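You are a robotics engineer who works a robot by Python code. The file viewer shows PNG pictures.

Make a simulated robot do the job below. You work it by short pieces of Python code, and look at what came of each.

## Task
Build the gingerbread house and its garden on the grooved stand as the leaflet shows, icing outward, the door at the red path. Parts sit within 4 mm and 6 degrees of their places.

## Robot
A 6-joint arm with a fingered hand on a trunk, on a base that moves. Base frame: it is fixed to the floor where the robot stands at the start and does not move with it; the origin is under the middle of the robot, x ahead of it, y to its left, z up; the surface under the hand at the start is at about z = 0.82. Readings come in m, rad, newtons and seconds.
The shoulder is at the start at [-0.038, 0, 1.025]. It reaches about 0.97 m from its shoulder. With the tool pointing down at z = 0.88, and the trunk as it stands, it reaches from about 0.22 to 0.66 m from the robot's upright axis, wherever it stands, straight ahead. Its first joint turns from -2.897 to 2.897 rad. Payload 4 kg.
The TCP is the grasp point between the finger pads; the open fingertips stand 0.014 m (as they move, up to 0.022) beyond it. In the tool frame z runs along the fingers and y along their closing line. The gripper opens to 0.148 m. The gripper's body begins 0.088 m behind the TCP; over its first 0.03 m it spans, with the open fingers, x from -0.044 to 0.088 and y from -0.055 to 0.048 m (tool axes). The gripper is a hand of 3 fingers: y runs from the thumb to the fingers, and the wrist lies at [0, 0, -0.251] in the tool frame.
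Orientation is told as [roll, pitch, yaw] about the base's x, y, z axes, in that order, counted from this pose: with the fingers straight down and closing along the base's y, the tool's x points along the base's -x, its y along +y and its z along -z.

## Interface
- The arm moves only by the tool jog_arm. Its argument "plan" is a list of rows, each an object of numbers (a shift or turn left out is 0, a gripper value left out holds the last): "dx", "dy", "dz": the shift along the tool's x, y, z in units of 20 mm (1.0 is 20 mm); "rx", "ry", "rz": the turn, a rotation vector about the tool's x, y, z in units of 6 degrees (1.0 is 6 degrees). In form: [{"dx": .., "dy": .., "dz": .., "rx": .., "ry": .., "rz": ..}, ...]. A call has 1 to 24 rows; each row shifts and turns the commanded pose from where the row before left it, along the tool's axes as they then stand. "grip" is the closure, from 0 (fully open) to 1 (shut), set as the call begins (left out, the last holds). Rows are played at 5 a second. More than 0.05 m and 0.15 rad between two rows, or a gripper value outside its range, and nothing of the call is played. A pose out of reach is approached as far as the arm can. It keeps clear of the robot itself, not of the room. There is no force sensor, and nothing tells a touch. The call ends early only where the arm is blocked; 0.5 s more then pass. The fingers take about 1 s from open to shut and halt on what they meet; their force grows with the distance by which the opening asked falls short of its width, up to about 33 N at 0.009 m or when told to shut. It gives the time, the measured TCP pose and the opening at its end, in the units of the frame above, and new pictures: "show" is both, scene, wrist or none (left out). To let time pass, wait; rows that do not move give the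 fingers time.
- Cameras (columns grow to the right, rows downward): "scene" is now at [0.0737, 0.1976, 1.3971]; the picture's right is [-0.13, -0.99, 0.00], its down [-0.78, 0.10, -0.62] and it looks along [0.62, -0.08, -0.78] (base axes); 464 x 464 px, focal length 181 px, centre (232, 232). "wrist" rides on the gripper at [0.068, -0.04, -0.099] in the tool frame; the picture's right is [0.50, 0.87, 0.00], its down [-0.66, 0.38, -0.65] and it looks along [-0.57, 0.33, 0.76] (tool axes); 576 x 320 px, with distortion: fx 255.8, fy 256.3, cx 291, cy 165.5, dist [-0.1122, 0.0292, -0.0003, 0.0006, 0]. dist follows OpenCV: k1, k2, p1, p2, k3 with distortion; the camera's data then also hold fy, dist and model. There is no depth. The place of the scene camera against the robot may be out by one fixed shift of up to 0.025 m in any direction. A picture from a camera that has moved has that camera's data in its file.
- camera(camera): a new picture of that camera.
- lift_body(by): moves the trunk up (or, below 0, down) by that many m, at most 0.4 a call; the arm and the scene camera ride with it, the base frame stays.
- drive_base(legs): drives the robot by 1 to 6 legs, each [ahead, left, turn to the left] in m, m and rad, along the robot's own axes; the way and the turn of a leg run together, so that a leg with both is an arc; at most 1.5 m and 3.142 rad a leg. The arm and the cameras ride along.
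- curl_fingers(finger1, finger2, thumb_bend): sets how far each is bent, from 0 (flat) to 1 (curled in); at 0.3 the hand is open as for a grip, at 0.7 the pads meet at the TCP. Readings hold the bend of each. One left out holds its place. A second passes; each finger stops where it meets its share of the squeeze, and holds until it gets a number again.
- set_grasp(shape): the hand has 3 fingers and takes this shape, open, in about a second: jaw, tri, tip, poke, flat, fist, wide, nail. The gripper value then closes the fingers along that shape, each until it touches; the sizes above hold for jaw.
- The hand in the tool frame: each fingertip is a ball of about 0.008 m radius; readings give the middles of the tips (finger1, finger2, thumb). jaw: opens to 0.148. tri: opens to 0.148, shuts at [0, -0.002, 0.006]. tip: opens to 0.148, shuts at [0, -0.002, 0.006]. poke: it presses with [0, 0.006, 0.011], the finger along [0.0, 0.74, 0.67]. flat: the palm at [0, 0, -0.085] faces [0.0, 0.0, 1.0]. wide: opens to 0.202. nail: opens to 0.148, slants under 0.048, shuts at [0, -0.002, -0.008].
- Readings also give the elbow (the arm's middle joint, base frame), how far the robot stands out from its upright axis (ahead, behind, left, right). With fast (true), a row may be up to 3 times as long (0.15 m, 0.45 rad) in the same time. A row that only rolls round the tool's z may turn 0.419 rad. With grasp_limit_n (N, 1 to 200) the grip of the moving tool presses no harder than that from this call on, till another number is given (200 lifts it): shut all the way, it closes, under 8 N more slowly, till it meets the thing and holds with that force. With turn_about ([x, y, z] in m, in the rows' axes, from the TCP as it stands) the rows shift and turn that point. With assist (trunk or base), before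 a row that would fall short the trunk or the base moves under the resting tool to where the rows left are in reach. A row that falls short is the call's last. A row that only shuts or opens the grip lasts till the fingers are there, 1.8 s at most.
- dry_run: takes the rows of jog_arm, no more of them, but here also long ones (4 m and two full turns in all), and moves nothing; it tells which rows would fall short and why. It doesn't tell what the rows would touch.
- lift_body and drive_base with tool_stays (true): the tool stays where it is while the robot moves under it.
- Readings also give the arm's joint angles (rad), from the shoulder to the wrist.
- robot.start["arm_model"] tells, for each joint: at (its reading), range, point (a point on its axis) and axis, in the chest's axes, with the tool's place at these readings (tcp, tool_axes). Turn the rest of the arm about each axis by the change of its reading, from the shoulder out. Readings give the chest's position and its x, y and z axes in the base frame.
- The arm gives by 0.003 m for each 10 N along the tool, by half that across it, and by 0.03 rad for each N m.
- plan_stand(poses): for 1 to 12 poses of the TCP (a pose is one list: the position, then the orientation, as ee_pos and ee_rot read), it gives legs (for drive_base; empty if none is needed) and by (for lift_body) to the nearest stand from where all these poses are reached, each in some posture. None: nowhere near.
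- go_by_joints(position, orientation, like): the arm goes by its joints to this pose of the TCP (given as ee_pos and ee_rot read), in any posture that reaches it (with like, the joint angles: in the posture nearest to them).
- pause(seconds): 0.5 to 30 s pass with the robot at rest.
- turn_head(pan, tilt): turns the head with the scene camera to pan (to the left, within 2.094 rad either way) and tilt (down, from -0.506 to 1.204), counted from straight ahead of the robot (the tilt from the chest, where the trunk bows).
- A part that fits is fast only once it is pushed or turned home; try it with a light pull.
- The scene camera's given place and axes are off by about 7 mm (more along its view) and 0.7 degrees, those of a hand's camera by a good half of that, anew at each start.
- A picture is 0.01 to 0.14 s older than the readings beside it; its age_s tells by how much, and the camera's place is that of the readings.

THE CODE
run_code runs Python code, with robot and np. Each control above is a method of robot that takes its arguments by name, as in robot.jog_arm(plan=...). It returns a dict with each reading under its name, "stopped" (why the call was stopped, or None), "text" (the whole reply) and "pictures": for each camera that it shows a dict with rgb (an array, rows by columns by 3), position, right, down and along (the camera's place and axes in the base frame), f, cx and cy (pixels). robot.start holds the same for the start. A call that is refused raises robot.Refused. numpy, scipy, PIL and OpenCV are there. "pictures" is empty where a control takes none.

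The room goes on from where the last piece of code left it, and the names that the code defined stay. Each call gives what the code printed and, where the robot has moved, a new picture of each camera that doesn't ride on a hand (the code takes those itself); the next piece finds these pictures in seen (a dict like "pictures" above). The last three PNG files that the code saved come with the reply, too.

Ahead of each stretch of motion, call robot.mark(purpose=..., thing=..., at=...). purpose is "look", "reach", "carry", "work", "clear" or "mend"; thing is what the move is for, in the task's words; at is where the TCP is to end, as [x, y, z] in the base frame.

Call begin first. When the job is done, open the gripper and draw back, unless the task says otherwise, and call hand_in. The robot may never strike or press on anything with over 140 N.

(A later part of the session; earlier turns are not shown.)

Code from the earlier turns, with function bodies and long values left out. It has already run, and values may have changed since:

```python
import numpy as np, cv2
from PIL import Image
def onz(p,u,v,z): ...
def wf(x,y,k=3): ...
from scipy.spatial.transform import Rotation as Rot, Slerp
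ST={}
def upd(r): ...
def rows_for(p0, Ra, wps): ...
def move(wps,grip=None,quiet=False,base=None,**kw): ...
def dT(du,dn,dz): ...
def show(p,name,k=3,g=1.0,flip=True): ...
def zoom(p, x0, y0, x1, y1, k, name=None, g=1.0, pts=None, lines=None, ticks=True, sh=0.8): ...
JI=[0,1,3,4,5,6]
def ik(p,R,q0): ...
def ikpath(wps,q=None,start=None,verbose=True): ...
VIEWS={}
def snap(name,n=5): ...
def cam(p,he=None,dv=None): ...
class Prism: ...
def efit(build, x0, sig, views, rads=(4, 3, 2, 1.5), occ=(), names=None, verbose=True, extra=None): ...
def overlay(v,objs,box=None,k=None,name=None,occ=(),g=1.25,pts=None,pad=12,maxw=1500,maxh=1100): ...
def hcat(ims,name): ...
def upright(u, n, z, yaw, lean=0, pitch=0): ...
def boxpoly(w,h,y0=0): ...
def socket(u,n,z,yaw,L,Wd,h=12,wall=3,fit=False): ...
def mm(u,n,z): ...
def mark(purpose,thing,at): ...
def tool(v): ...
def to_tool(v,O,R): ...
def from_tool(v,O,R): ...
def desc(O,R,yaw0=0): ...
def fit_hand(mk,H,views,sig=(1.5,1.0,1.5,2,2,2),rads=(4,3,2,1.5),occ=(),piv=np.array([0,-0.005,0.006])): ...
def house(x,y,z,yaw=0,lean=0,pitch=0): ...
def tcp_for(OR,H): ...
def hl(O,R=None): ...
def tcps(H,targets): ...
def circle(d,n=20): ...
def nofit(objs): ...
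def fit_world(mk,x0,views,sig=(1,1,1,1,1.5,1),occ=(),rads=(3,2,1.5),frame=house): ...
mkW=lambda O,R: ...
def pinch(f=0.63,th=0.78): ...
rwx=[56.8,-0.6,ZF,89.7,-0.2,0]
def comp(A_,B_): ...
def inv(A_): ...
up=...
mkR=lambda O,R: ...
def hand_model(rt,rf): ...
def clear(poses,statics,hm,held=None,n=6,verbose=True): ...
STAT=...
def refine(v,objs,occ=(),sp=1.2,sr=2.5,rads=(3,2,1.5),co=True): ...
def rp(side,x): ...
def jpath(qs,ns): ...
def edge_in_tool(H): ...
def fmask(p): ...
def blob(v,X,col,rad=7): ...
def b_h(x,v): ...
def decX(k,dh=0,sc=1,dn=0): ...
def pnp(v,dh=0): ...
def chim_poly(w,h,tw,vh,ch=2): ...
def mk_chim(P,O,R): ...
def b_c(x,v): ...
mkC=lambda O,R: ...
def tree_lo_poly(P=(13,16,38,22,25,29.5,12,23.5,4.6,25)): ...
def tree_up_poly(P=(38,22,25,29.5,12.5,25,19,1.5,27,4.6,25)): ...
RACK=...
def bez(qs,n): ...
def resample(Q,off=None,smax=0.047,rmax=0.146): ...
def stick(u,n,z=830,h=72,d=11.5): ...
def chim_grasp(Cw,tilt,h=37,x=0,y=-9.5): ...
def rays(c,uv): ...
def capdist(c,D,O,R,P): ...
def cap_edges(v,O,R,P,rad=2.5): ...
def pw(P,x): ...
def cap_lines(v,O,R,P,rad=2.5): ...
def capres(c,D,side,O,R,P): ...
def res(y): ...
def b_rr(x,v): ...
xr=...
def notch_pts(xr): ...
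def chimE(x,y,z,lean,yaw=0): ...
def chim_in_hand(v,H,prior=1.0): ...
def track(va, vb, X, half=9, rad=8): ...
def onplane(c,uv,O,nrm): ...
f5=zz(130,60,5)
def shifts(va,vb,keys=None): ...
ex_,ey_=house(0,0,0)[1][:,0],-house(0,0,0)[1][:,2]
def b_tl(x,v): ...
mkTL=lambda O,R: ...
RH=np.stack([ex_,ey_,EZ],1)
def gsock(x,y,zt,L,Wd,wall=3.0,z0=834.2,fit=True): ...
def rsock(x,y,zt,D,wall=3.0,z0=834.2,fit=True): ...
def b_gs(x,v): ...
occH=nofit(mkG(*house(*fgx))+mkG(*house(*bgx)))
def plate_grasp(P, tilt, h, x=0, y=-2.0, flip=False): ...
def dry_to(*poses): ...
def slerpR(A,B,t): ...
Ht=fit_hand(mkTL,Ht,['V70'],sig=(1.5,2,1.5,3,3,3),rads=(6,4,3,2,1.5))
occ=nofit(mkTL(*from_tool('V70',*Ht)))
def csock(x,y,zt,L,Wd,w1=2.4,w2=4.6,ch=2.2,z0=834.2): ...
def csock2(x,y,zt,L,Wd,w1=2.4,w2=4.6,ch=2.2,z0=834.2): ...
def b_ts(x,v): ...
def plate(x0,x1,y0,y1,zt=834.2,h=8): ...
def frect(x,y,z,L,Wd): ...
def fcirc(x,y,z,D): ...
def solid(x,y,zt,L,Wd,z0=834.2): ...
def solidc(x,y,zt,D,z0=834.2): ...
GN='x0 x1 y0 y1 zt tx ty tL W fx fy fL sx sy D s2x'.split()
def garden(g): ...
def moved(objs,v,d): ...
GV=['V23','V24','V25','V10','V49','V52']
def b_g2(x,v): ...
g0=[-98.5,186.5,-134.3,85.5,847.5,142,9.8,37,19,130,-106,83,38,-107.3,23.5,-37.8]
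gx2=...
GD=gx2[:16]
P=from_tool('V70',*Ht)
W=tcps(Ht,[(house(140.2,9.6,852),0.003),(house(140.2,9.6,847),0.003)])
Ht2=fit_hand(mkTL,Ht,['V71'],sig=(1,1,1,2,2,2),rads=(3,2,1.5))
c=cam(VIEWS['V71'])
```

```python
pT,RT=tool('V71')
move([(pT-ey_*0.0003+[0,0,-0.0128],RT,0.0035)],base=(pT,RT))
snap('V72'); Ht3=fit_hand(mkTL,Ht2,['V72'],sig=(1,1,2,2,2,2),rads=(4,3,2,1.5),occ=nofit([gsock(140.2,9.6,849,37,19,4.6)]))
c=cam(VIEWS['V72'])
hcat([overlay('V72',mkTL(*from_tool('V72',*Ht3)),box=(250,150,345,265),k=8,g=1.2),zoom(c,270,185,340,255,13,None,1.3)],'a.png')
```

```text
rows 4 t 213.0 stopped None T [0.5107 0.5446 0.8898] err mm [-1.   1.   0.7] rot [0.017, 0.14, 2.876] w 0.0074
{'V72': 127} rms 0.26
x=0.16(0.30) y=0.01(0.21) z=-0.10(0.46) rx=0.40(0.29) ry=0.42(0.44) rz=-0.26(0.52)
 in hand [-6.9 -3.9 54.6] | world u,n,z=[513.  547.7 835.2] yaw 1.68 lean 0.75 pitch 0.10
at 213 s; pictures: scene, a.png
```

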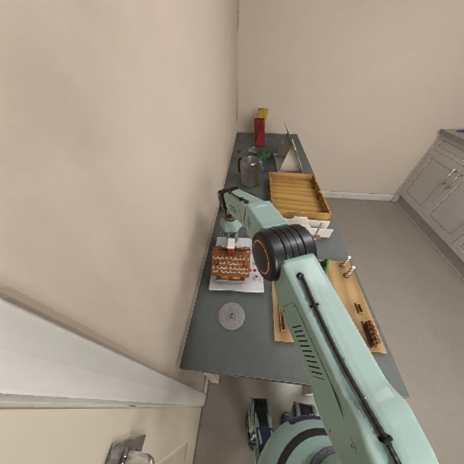

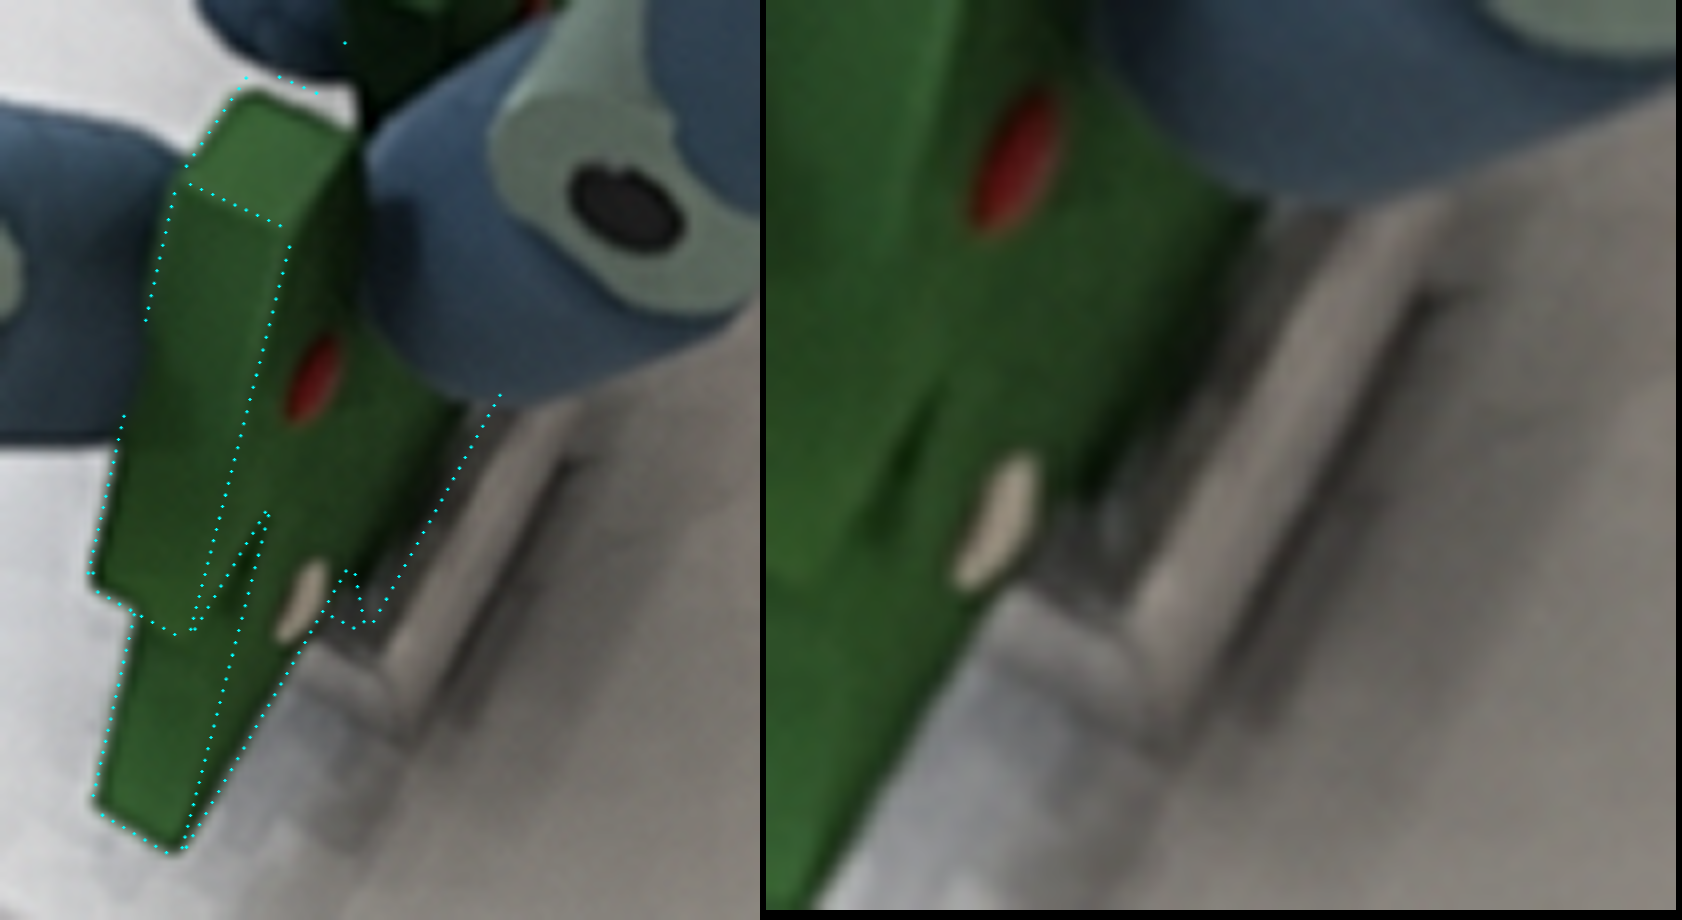

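```python
mark('clear','tree (lower half)',ST['p']+[0,0,0.06])
r=upd(robot.jog_arm(plan=[{'dx':0}]*3,grip=0.72)); print(r['gripper_width'])
snap('V73'); Ht4=fit_hand(mkTL,Ht3,['V73'],sig=(1.5,2,2,3,2,2),rads=(5,3,2,1.5),occ=nofit([gsock(141,9.6,849,37,19,4.6)]))
print(hl(from_tool('V73',*Ht4)[0]))
overlay('V73',mkTL(*from_tool('V73',*Ht4))+mkR(*rp(1,xr[6:])),box=(170,0,420,280),k=4,g=1.2,name='a.png');
```

```text
0.0425
{'V73': 211} rms 0.25
x=0.30(0.25) y=-0.94(0.13) z=-0.74(0.34) rx=-0.63(0.17) ry=0.03(0.29) rz=0.00(0.17)
 in hand [-6.6 -4.3 53.9] | world u,n,z=[512.4 549.1 834.8] yaw 1.48 lean 0.10 pitch 0.17
[140.9  11.4 834.8]
a.png box (170, 0, 420, 280) k 4
at 215 s; pictures: scene, a.png
```

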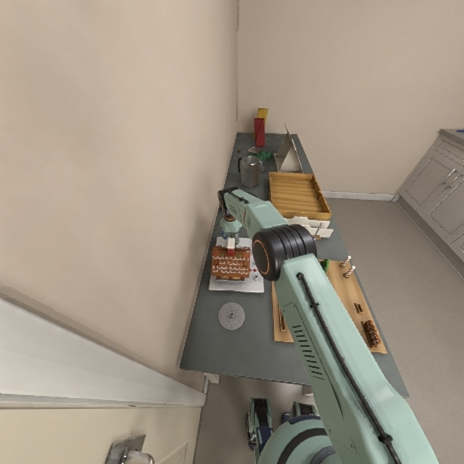

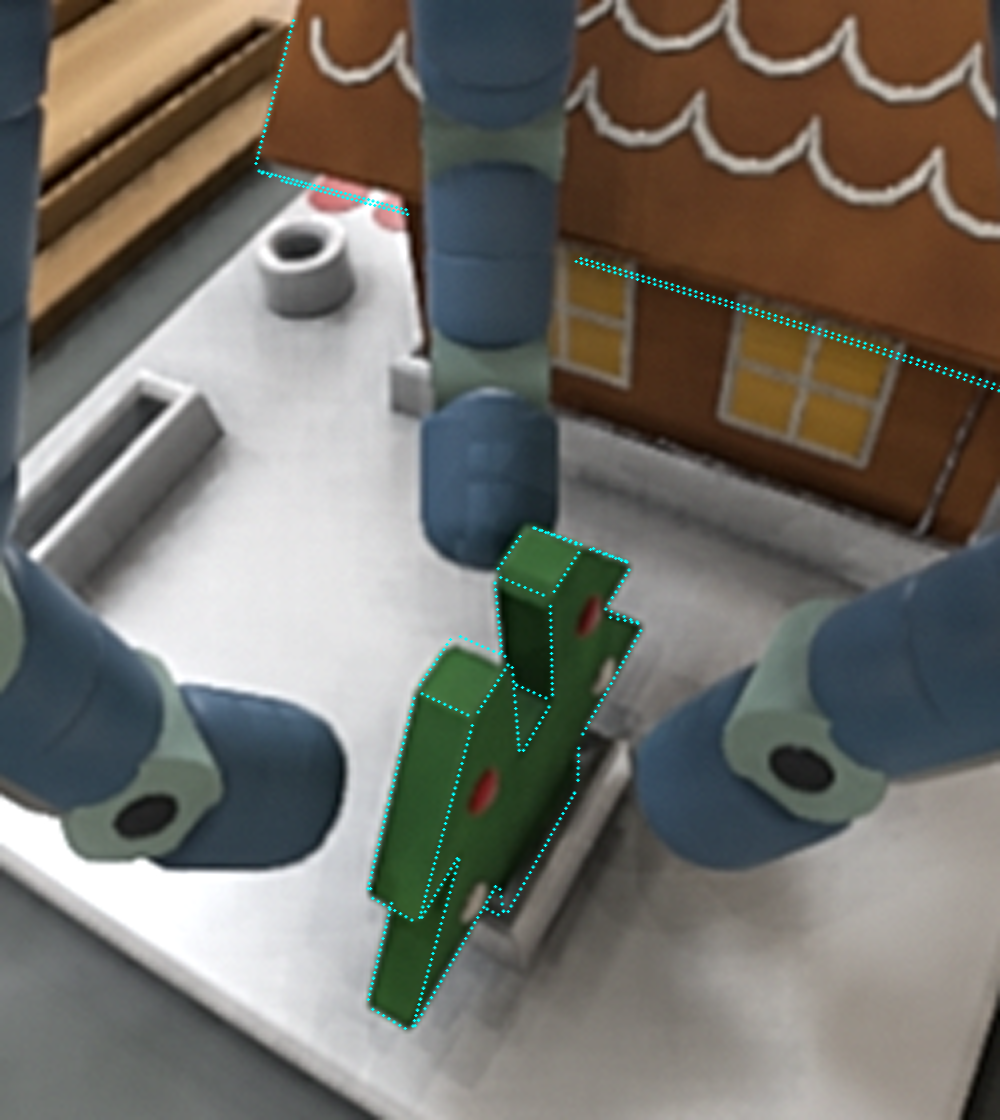

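```python
tlp=from_tool('V73',*Ht4); STAT['tl']=mkTL(*tlp)[0]
TUV=['V47','V44','V43','V55','V56','V59']
def b_tu(x,v):
    i=TUV.index(v); d=x[16+3*i:19+3*i]
    return [Prism(tree_up_poly(x[4:15]),x[15]/1000,*upright(x[0]+d[0],x[1]+d[1],x[2]+d[2],x[3]))]
tu0=[404.5,137,830,-0.8, 37.4,19.6,25.8,29.6,12.5,25,19,1.5,27,4.6,25.3,7.3]+[0]*18
occU=nofit([socket(404.5,137,829.5,-0.8,80,11)])
tux=efit(b_tu,tu0,[2,2,0.5,1.5, 0.5,0.7,0.7,0.7,1.5,1.5,1.5,1,1.5,0.3,1.0,0.3]+[1]*18,TUV,rads=(4,3,2,1.5),occ=occU,names='u n z yaw a b h1 c d h2 e f h3 s sb t'.split()+['d']*18)
hcat([overlay(v,b_tu(tux,v),k=6,occ=occU,g=1.5) for v in ['V47','V44','V56','V59']],'a.png')
```

```text
{'V47': 118, 'V44': 71, 'V43': 62, 'V55': 140, 'V56': 188, 'V59': 80} rms 0.39
u=404.53(0.49) n=136.77(0.49) z=830.13(0.44) yaw=-1.09(0.14) a=37.48(0.37) b=19.92(0.43) h1=25.67(0.51) c=29.17(0.30) d=12.34(0.43) h2=23.84(0.40) e=20.39(0.28) f=1.78(0.24) h3=27.26(0.45) s=4.68(0.20) sb=25.67(0.66) t=7.88(0.09) d=-0.16(0.56) d=-0.41(0.68) d=-0.06(0.66) d=-0.04(0.80) d=-0.00(0.63) d=-0.56(0.60) d=-0.71(0.77) d=0.23(0.60) d=-1.36(0.69) d=0.03(0.55) d=0.33(0.50) d=0.22(0.95) d=0.25(0.52) d=0.24(0.50) d=1.69(0.77) d=0.63(0.51) d=-0.45(0.86) d=0.57(0.68)
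at 215 s; pictures: none, as the robot has not moved
```

```python
hcat([overlay(v,b_tu(tux,v),k=6,occ=occU,g=1.5) for v in ['V47','V44','V56']],'a.png')
TU=list(tux[4:15]); mkTU=lambda O,R:[Prism(tree_up_poly(TU),0.0075,O,R)]
TUw=upright(*tux[:4]); RACK['tu']=mkTU(*TUw)[0]
tlh=hl(tlp[0]); TUg=house(tlh[0],tlh[1],tlh[2]+17,90)
for tilt in (22,28,34):
    G_=plate_grasp(TUw,tilt,57,x=-1.5,y=-6); H_=comp(inv(G_),TUw); Gp=tcp_for(TUg,H_)
    print('tilt',tilt,'pick q',ik(*G_,np.array([0.3,0.5,0,1.9,0.7,0.3,0.5]))[0][JI].round(2),'pre',ik(G_[0]-G_[1][:,2]*0.04,G_[1],np.array([0.3,0.5,0,1.9,0.7,0.3,0.5]))[0][JI].round(2),'hover q',ik(*up(Gp,0.055),np.array([-0.27,1.0,0,0.8,0.4,1.1,0.1]))[0][JI].round(2),dry_to((mm(450,450,1000),Gp[1]),up(Gp,0.06),Gp)[:100])
    clear([G_],RACK,hand_model(28,28)); clear([Gp],STAT,hand_model(17,10)); clear([up(Gp,0.002)],STAT,hand_model(26,26))
```

```text
tilt 22 pick q [0.29 0.56 1.87 0.57 0.26 0.78] pre [0.3  0.46 1.92 0.49 0.3  0.85] hover q [-0.26  1.04  0.6   0.35  1.29  0.15] every row is in reach

0 {'hand': (np.float64(8.2), 'f2', 'tu')}
0 {'hand': (np.float64(-0.4), 'f2', 'tl')}
0 {'hand': (np.float64(4.4), 'thumb', 'tl')}
tilt 28 pick q [0.3  0.54 1.95 1.32 0.17 0.02] pre [0.32 0.44 2.02 1.11 0.2  0.23] hover q [-0.23  1.02  0.68  0.48  1.24  0.06] every row is in reach

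0 {'hand': (np.float64(8.3), 'f2', 'tu')}
0 {'hand': (np.float64(-1.2), 'f2', 'tl')}
0 {'hand': (np.float64(4.4), 'thumb', 'tl')}
tilt 34 pick q [ 0.32  0.54  2.03  2.15  0.24 -0.82] pre [ 0.34  0.43  2.11  1.99  0.23 -0.67] hover q [-0.2   1.01  0.74  0.6   1.22 -0.04] every row is in reach

0 {'hand': (np.float64(8.4), 'f2', 'tu')}
0 {'hand': (np.float64(-2.0), 'f2', 'tl')}
0 {'hand': (np.float64(4.4), 'thumb', 'tl')}
at 215 s; pictures: scene, a.png
```

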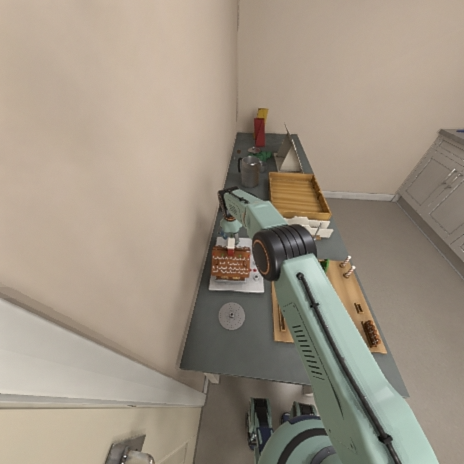

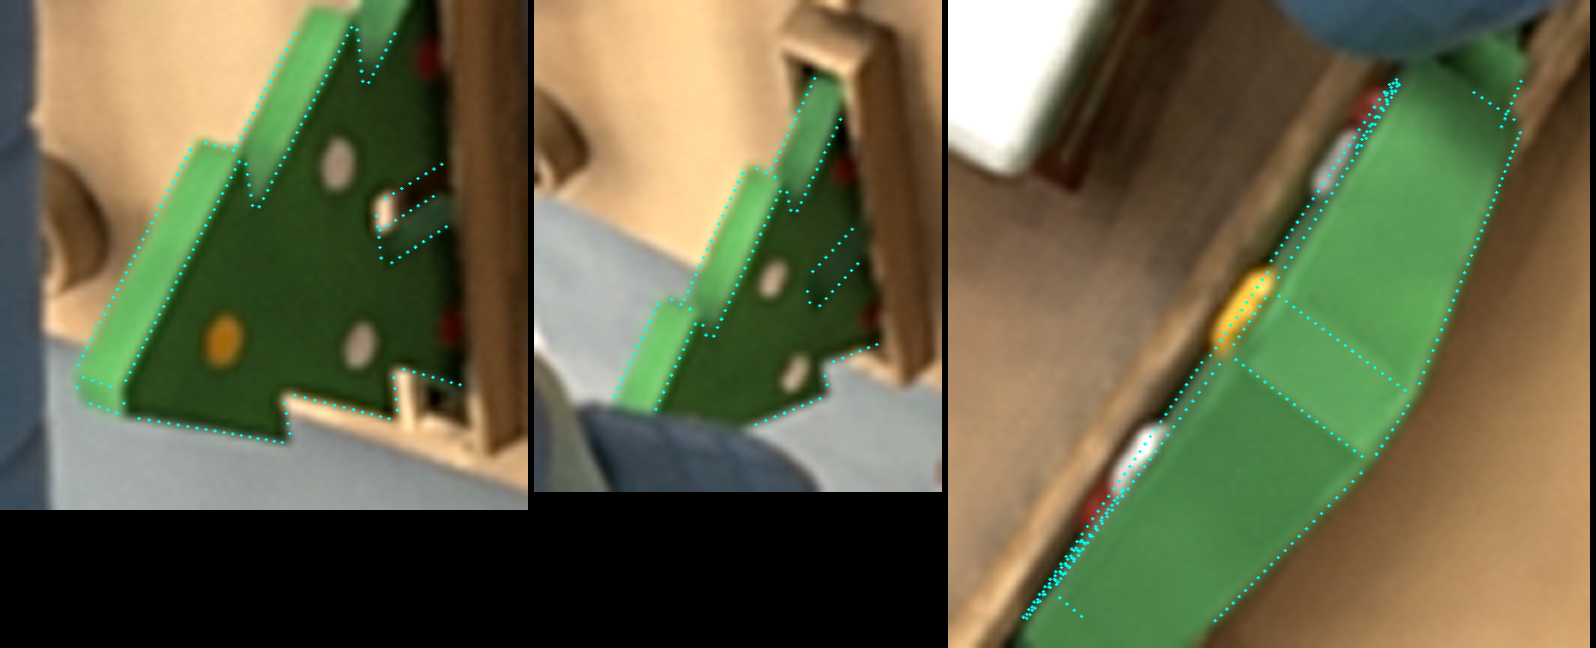

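```python
G_=plate_grasp(TUw,22,57,x=-1.5,y=-6); pre=(G_[0]-G_[1][:,2]*0.015+[0,0,0.03],G_[1]); p0,R0_=tool('V73')
W=[(p0+[0,0,0.016],R0_,0.016),(p0+dT(0.002,-0.004,0.042),R0_,0.027),(mm(508,440,950),slerpR(R0_,pre[1],0.15),0.045),(mm(420,215,960),slerpR(R0_,pre[1],0.8),0.048),(mm(397,145,948),pre[1],0.038),(*pre,0.02)]
clear([(p0,R0_)]+[w[:2] for w in W],{**STAT,**RACK},hand_model(30,30),n=8); ikpath(W)
rows=rows_for(p0,R0_,W); d=robot.dry_run(plan=rows)['text']; print(len(rows),d[:60])
if d.startswith('every'):
    mark('reach','tree (upper half)',G_[0]); move(W,base=(p0,R0_)); print(ST['joint angles'])
    snap('V74')
    x=fit_world(mkTU,list(tux[:4])+[0,0],['V74'],sig=(1.5,1.5,1,1,1,0.5),frame=upright,rads=(5,3,2),occ=occU)
    overlay('V74',mkTU(*upright(*x)),box=(130,60,470,320),k=5,name='a.png',occ=occU)
```

```text
0 {'hand': (np.float64(6.4), 'f2', 'tl')}
1 {'hand': (np.float64(8.4), 'f2', 'tl')}
2 {'hand': (np.float64(19.6), 'thumb', 'tl')}
3 {'hand': (np.float64(56.1), 'f2', 'rr')}
4 {'hand': (np.float64(29.1), 'f2', 'tu')}
5 {'hand': (np.float64(23.8), 'thumb', 'tu')}
[0.512 0.546 0.905] q [-0.41  1.04  0.76 -0.13  1.09  2.  ] err 0.0000 margin 0.73
[0.514 0.542 0.931] q [-0.41  1.01  0.74 -0.13  1.14  1.99] err 0.0000 margin 0.71
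[0.508 0.44  0.95 ] q [-0.27  0.8   1.1  -0.11  0.94  1.88] err 0.0000 margin 0.92
[0.42  0.215 0.96 ] q [0.11 0.44 1.8  0.1  0.44 1.38] err 0.0000 margin 0.77
[0.397 0.145 0.948] q [0.27 0.43 1.88 0.38 0.34 0.99] err 0.0000 margin 0.68
[0.395 0.131 0.937] q [0.3  0.46 1.88 0.44 0.33 0.91] err 0.0000 margin 0.68
14 every row is in reach
fingertips at the last pose, as now be
rows 14 t 217.8 stopped None T [0.3978 0.1298 0.9375] err mm [ 2.3 -1.9  0.9] rot [-0.002, 0.383, 2.833] w 0.0423
[0.297, 0.461, 0.0, 1.874, 0.44, 0.339, 0.906]
{'V74': 141} rms 0.46
x=404.93(0.38) y=137.10(0.22) z=830.49(0.90) yaw=-0.97(0.33) lean=-0.12(0.20) pitch=-0.07(0.36)
a.png box (130, 60, 470, 320) k 5
at 218 s; pictures: scene, a.png
```

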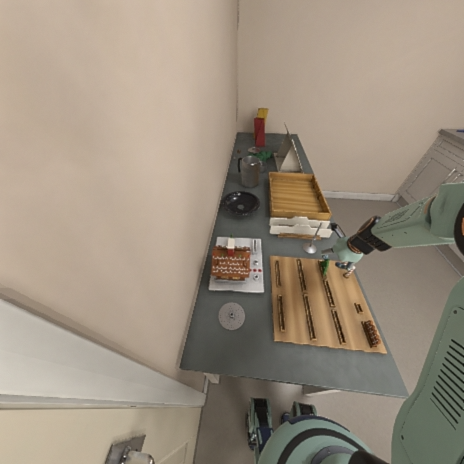

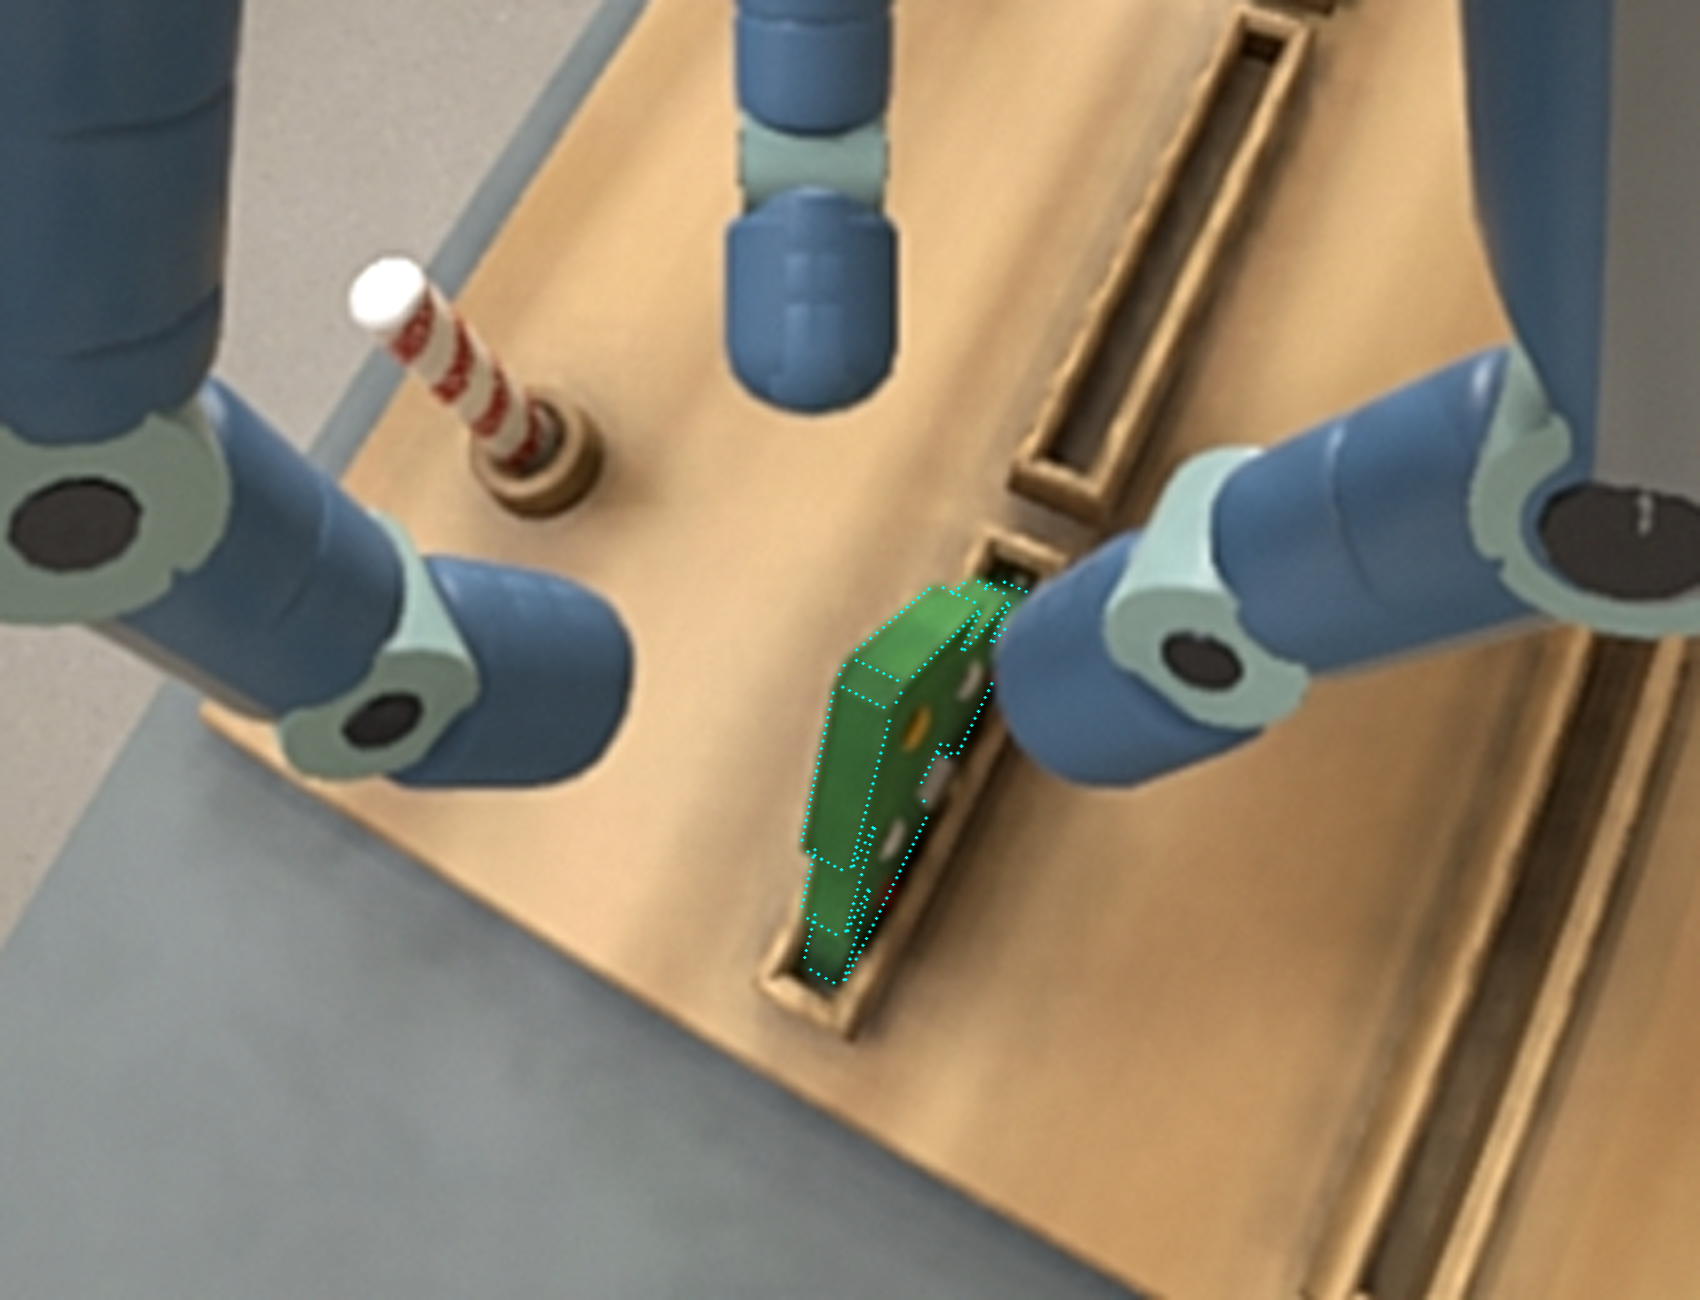

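```python
TUw=upright(*x[:4]); G_=plate_grasp(TUw,22,57,x=-1.0,y=-5.5)
move([(G_[0]-G_[1][:,2]*0.012,G_[1],0.018),(*G_,0.012)],base=tool('V74'))
snap('V75')
x=fit_world(mkTU,x,['V75'],sig=(1.5,1.5,1.5,1,1,0.5),frame=upright,rads=(5,3,2),occ=occU)
Hu=to_tool('V75',*upright(*x)); print(Hu[0]*1000,comp(inv(G_),TUw)[0]*1000,[(Hu[1].T@(np.array(tp)-Hu[0])*1000).round(1).tolist() for tp in ([0.0084,0.0049,0.006],[-0.0084,0.0049,0.006],[0,-0.016,0.006])])
overlay('V75',mkTU(*upright(*x)),box=(190,100,400,300),k=5,name='a.png',occ=occU);
```

```text
rows 3 t 218.9 stopped None T [0.4007 0.1312 0.8945] err mm [-1.  -0.2  1.4] rot [0.003, 0.384, 2.827] w 0.0423
{'V75': 202} rms 0.38
x=404.72(0.23) y=136.57(0.16) z=831.45(0.68) yaw=-0.71(0.20) lean=-0.57(0.15) pitch=-0.20(0.24)
[-19.05865103  -5.36454239  57.65111313] [-20.42539197  -5.5         59.2240863 ] [[5.8, 58.1, 10.7], [-9.8, 51.8, 10.5], [-1.8, 55.1, -10.3]]
a.png box (190, 100, 400, 300) k 5
at 219 s; pictures: scene, a.png
```

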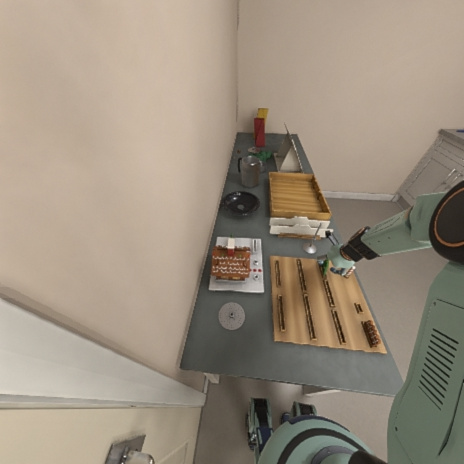

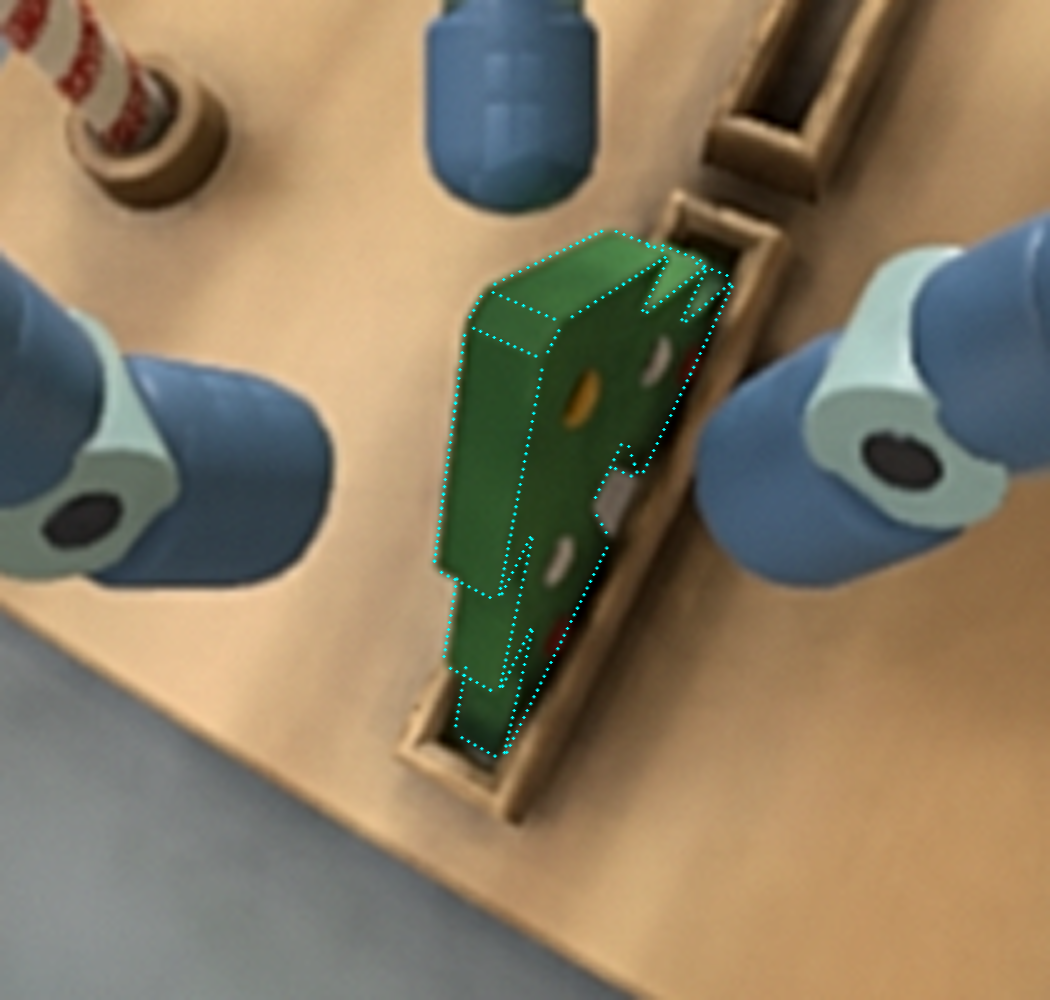

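```python
r=pinch(0.69,0.685)
snap('V76')
Hu=fit_hand(mkTU,Hu,['V76'],sig=(1.5,2.5,1.0,3,2,4),rads=(7,4,3,2),occ=occU)
print([(Hu[1].T@(np.array(tp)-Hu[0])*1000).round(1).tolist() for tp in ST['fingertips']])
overlay('V76',mkTU(*from_tool('V76',*Hu)),box=(190,100,400,300),k=5,name='a.png',occ=occU);
```

```text
pinch: w 0.0094 [0.66, 0.66, 0.68] [[0.0125, 0.008, 0.0073], [-0.0105, 0.008, 0.0066], [-0.0008, -0.0133, 0.0074]] None
{'V76': 118} rms 0.30
x=0.15(0.41) y=1.70(0.28) z=-0.22(0.59) rx=1.80(0.23) ry=0.49(0.46) rz=0.45(0.70)
 in hand [-18.5  -5.4  57.6] | world u,n,z=[405.1 136.7 832. ] yaw -0.45 lean 1.25 pitch 0.33
[[10.0, 58.5, 12.1], [-11.6, 50.6, 12.0], [-2.1, 52.9, -9.2]]
a.png box (190, 100, 400, 300) k 5
at 220 s; pictures: scene, a.png
```

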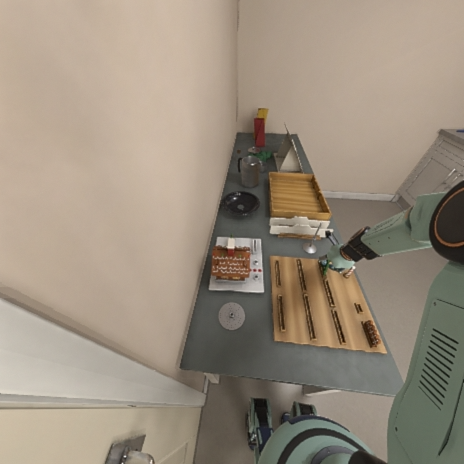

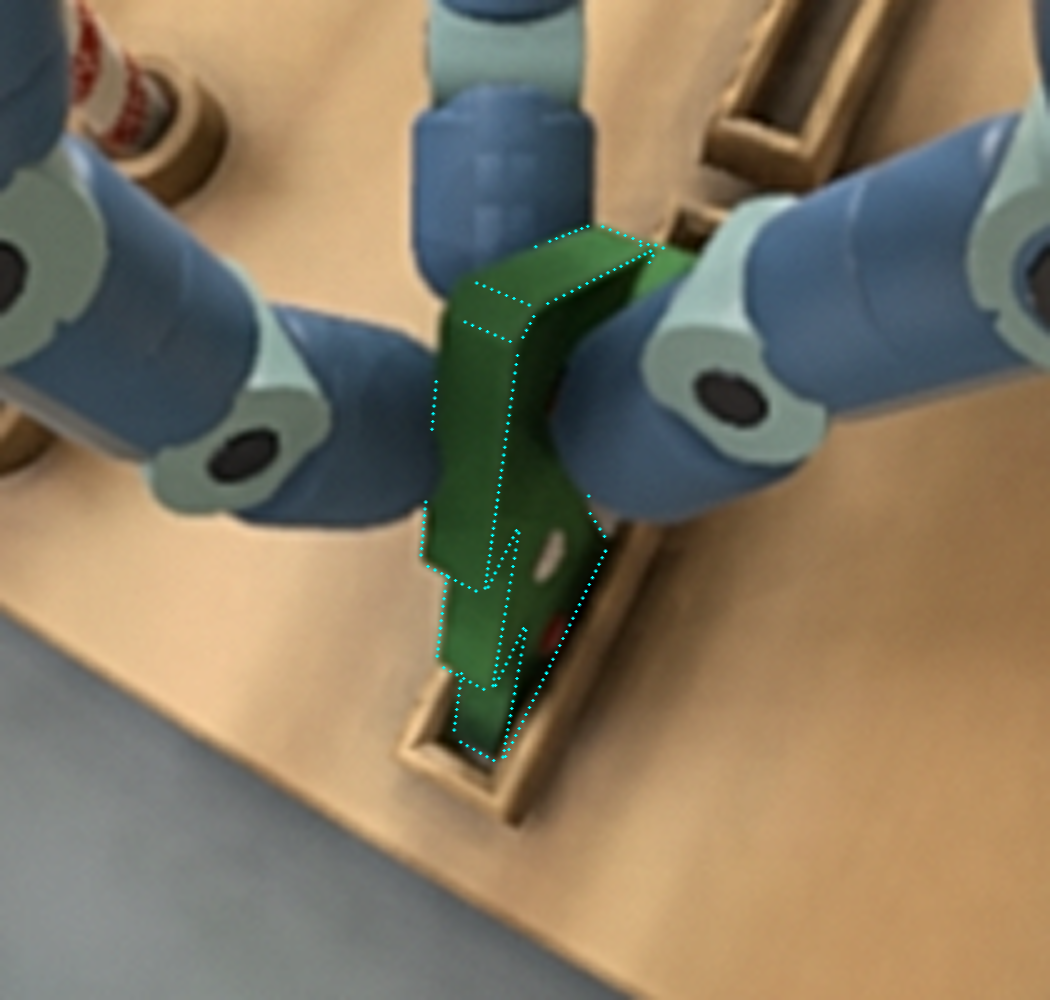

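```python
P0_=from_tool('V76',*Hu); RACK.pop('tu',None)
tg=[(up(P0_,0.018),0.009),(up(P0_,0.045),0.027),(upright(425,230,905,20),0.045),(upright(500,420,922,75),0.045),(house(tlh[0],tlh[1]-25,916,90),0.035),(house(tlh[0],tlh[1],908,90),0.014)]
W=tcps(Hu,tg)
clear([tool('V76')]+[w[:2] for w in W],{**STAT,**RACK},hand_model(14,14),held=(mkTU,Hu),n=8); ikpath(W)
rows=rows_for(*tool('V76'),W); d=robot.dry_run(plan=rows)['text']; print(len(rows),d[:200])
```

```text
0 {'hand': (np.float64(32.3), 'f2', 'sock'), 'held': (np.float64(-5.2), '', 'sock')}
1 {'hand': (np.float64(50.2), 'f2', 'sock'), 'held': (np.float64(7.7), '', 'sock')}
2 {'hand': (np.float64(72.2), 'f2', 's1'), 'held': (np.float64(34.7), '', 'sock')}
3 {'hand': (np.float64(76.7), 'f1', 'spike'), 'held': (np.float64(59.3), '', 'rr')}
4 {'hand': (np.float64(62.7), 'thumb', 'cap'), 'held': (np.float64(15.5), '', 'tl')}
5 {'hand': (np.float64(50.8), 'f2', 'tl'), 'held': (np.float64(7.6), '', 'tl')}
[0.4   0.132 0.91 ] q [0.29 0.52 1.87 0.49 0.28 0.86] err 0.0000 margin 0.69
[0.4   0.132 0.937] q [0.29 0.47 1.86 0.42 0.33 0.94] err 0.0000 margin 0.70
[0.422 0.225 0.965] q [0.15 0.43 1.81 0.4  0.45 0.75] err 0.0000 margin 0.72
[0.503 0.415 0.982] q [-0.09  0.74  1.17  0.4   0.98  0.15] err 0.0000 margin 0.86
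[0.517 0.52  0.976] q [-0.23  0.96  0.76  0.36  1.21  0.1 ] err 0.0000 margin 0.72
[0.516 0.545 0.968] q [-0.27  0.99  0.71  0.35  1.21  0.14] err 0.0000 margin 0.68
20 every row is in reach
fingertips at the last pose, as now bent (base frame): [[0.887, 0.234, 0.967], [0.881, 0.214, 0.959], [0.864, 0.229, 0.962]]
at 220 s; pictures: scene
```

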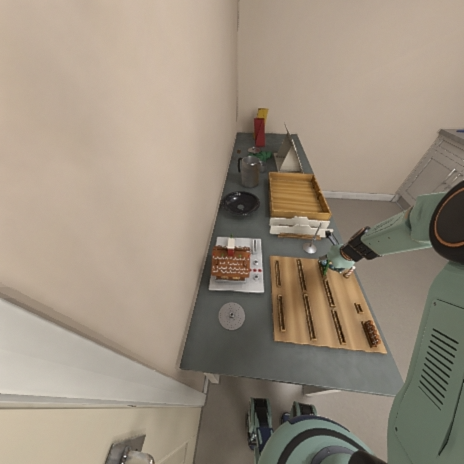

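```python
mark('carry','tree (upper half)',tcp_for(TUg,Hu)[0]); move(W,base=tool('V76')); print(ST['joint angles'])
snap('V77'); show(VIEWS['V77'],'a.png',3,1.15)
Hu=fit_hand(mkTU,Hu,['V77'],sig=(1.5,2,1.5,3,3,4),rads=(6,4,3,2,1.5))
overlay('V77',mkTU(*from_tool('V77',*Hu))+mkTL(*tlp),box=(230,130,370,300),k=6,name='b.png',g=1.4);
```

```text
rows 20 t 224.6 stopped None T [0.516  0.5449 0.9677] err mm [-0.3  0.  -0.7] rot [0.025, 0.375, -1.849] w 0.0061
[-0.271, 1.0, 0.0, 0.693, 0.342, 1.216, 0.152]
{'V77': 140} rms 0.26
x=-0.17(0.42) y=-1.37(0.25) z=-0.00(0.62) rx=-3.43(0.16) ry=-0.84(0.35) rz=0.69(0.61)
 in hand [-19.4  -4.   57.2] | world u,n,z=[513.5 547.3 907.8] yaw 89.08 lean -2.79 pitch -1.06
b.png box (230, 130, 370, 300) k 6
at 225 s; pictures: scene, a.png, b.png
```

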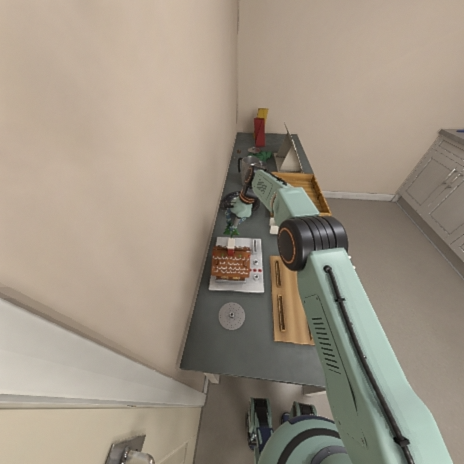

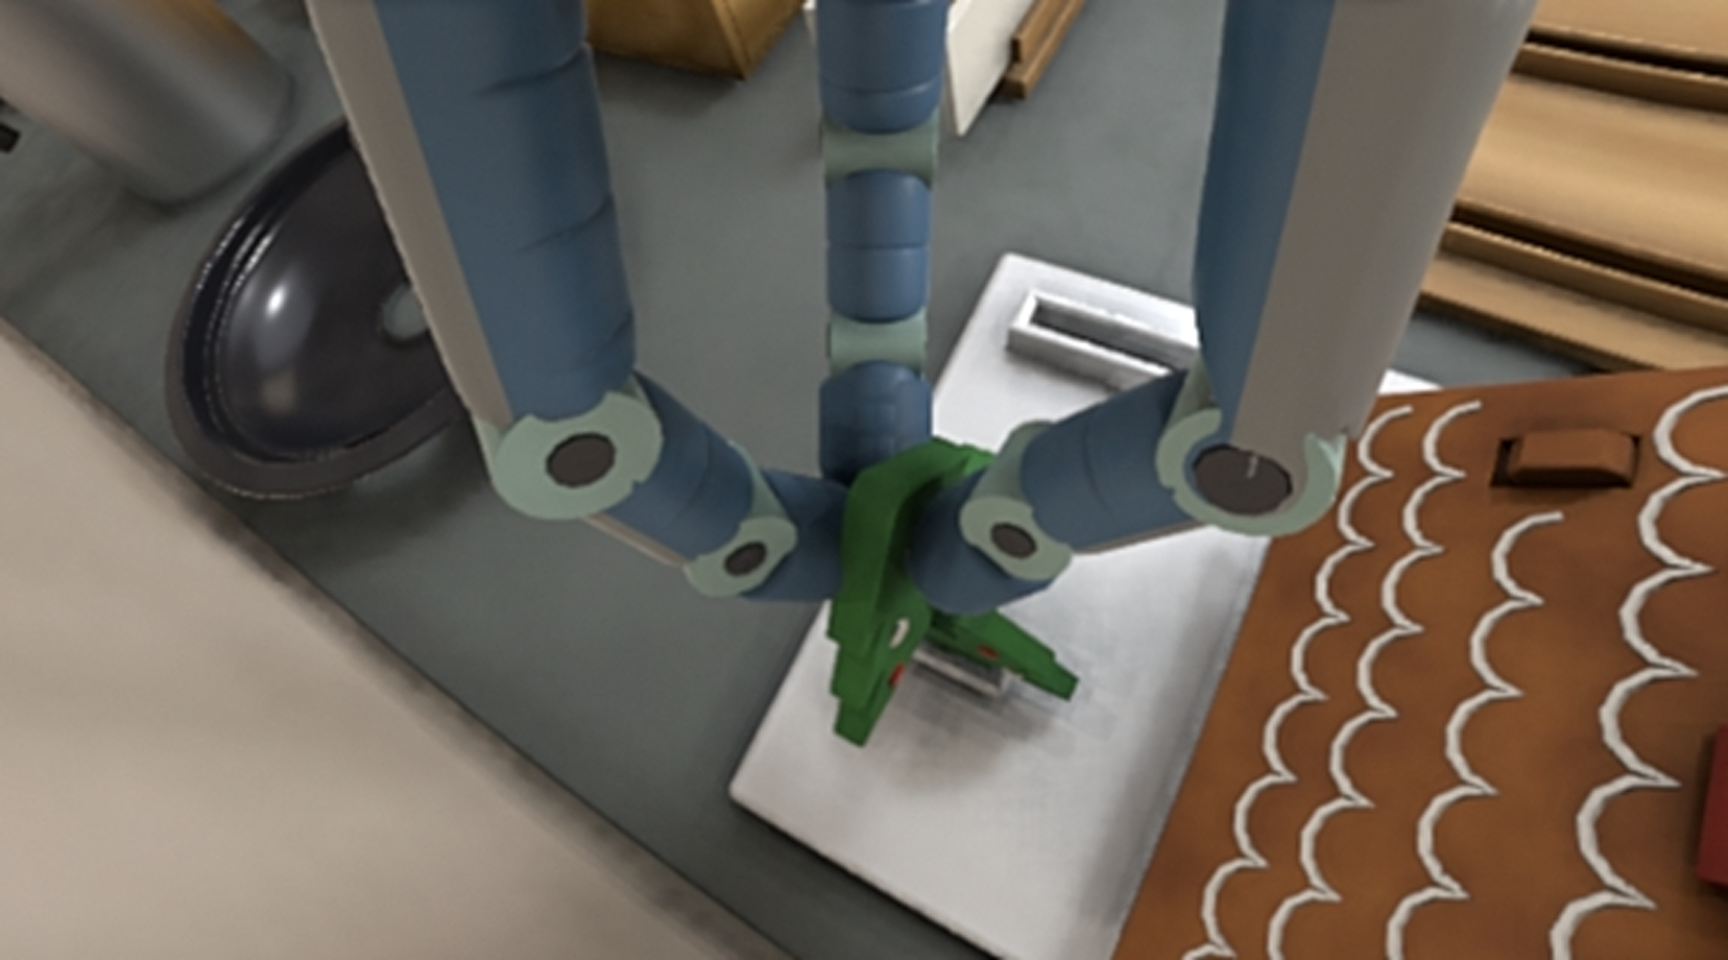

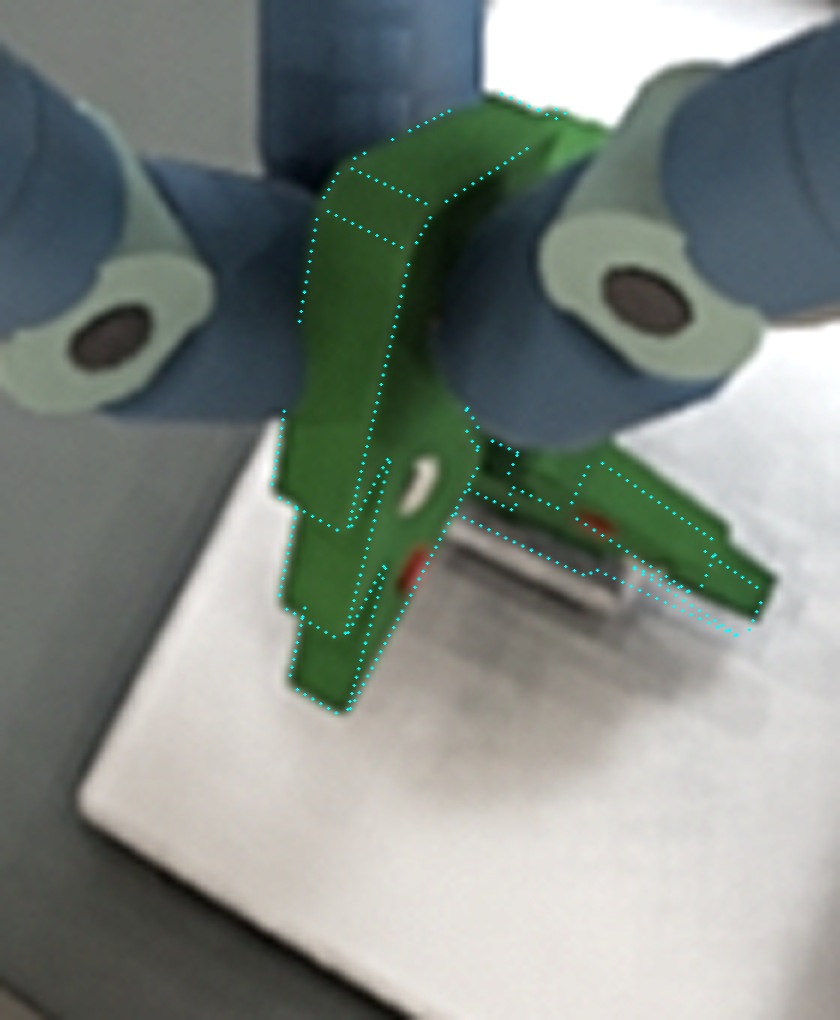

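```python
occ=nofit(mkTU(*from_tool('V77',*Hu)))+nofit([gsock(141,9,849,37,19,4.6)])
xl=fit_world(mkTL,[tlh[0]-0.5,tlh[1]-3,834.5,0,0,0],['V77'],sig=(2.5,2.5,1.0,1,0.7,0.4),rads=(4,3,2,1.5),occ=occ)
a=overlay('V77',mkTL(*house(*xl)),box=(290,190,370,245),k=12,g=1.8,occ=occ); b=zoom(cam(VIEWS['V77']),290,190,370,245,12,None,2.2); Image.fromarray(np.vstack([a,b])).save('a.png')
overlay('V77',garden(GD)+mkR(*rp(1,xr[6:])),box=(220,60,560,320),k=4,name='b.png',g=1.1,occ=occ+nofit(mkTL(*house(*xl))))
P=from_tool('V77',*Hu); print(hl(P[0]),hl(cam(VIEWS['V77'])['position']))
```

```text
{'V77': 72} rms 0.33
x=139.92(0.40) y=8.46(0.34) z=834.48(0.96) yaw=-0.04(0.57) lean=-0.05(0.35) pitch=0.05(0.38)
b.png box (220, 60, 560, 320) k 4
[142.    9.5 907.8] [ 105.2   36.5 1084.2]
at 225 s; pictures: a.png, b.png
```

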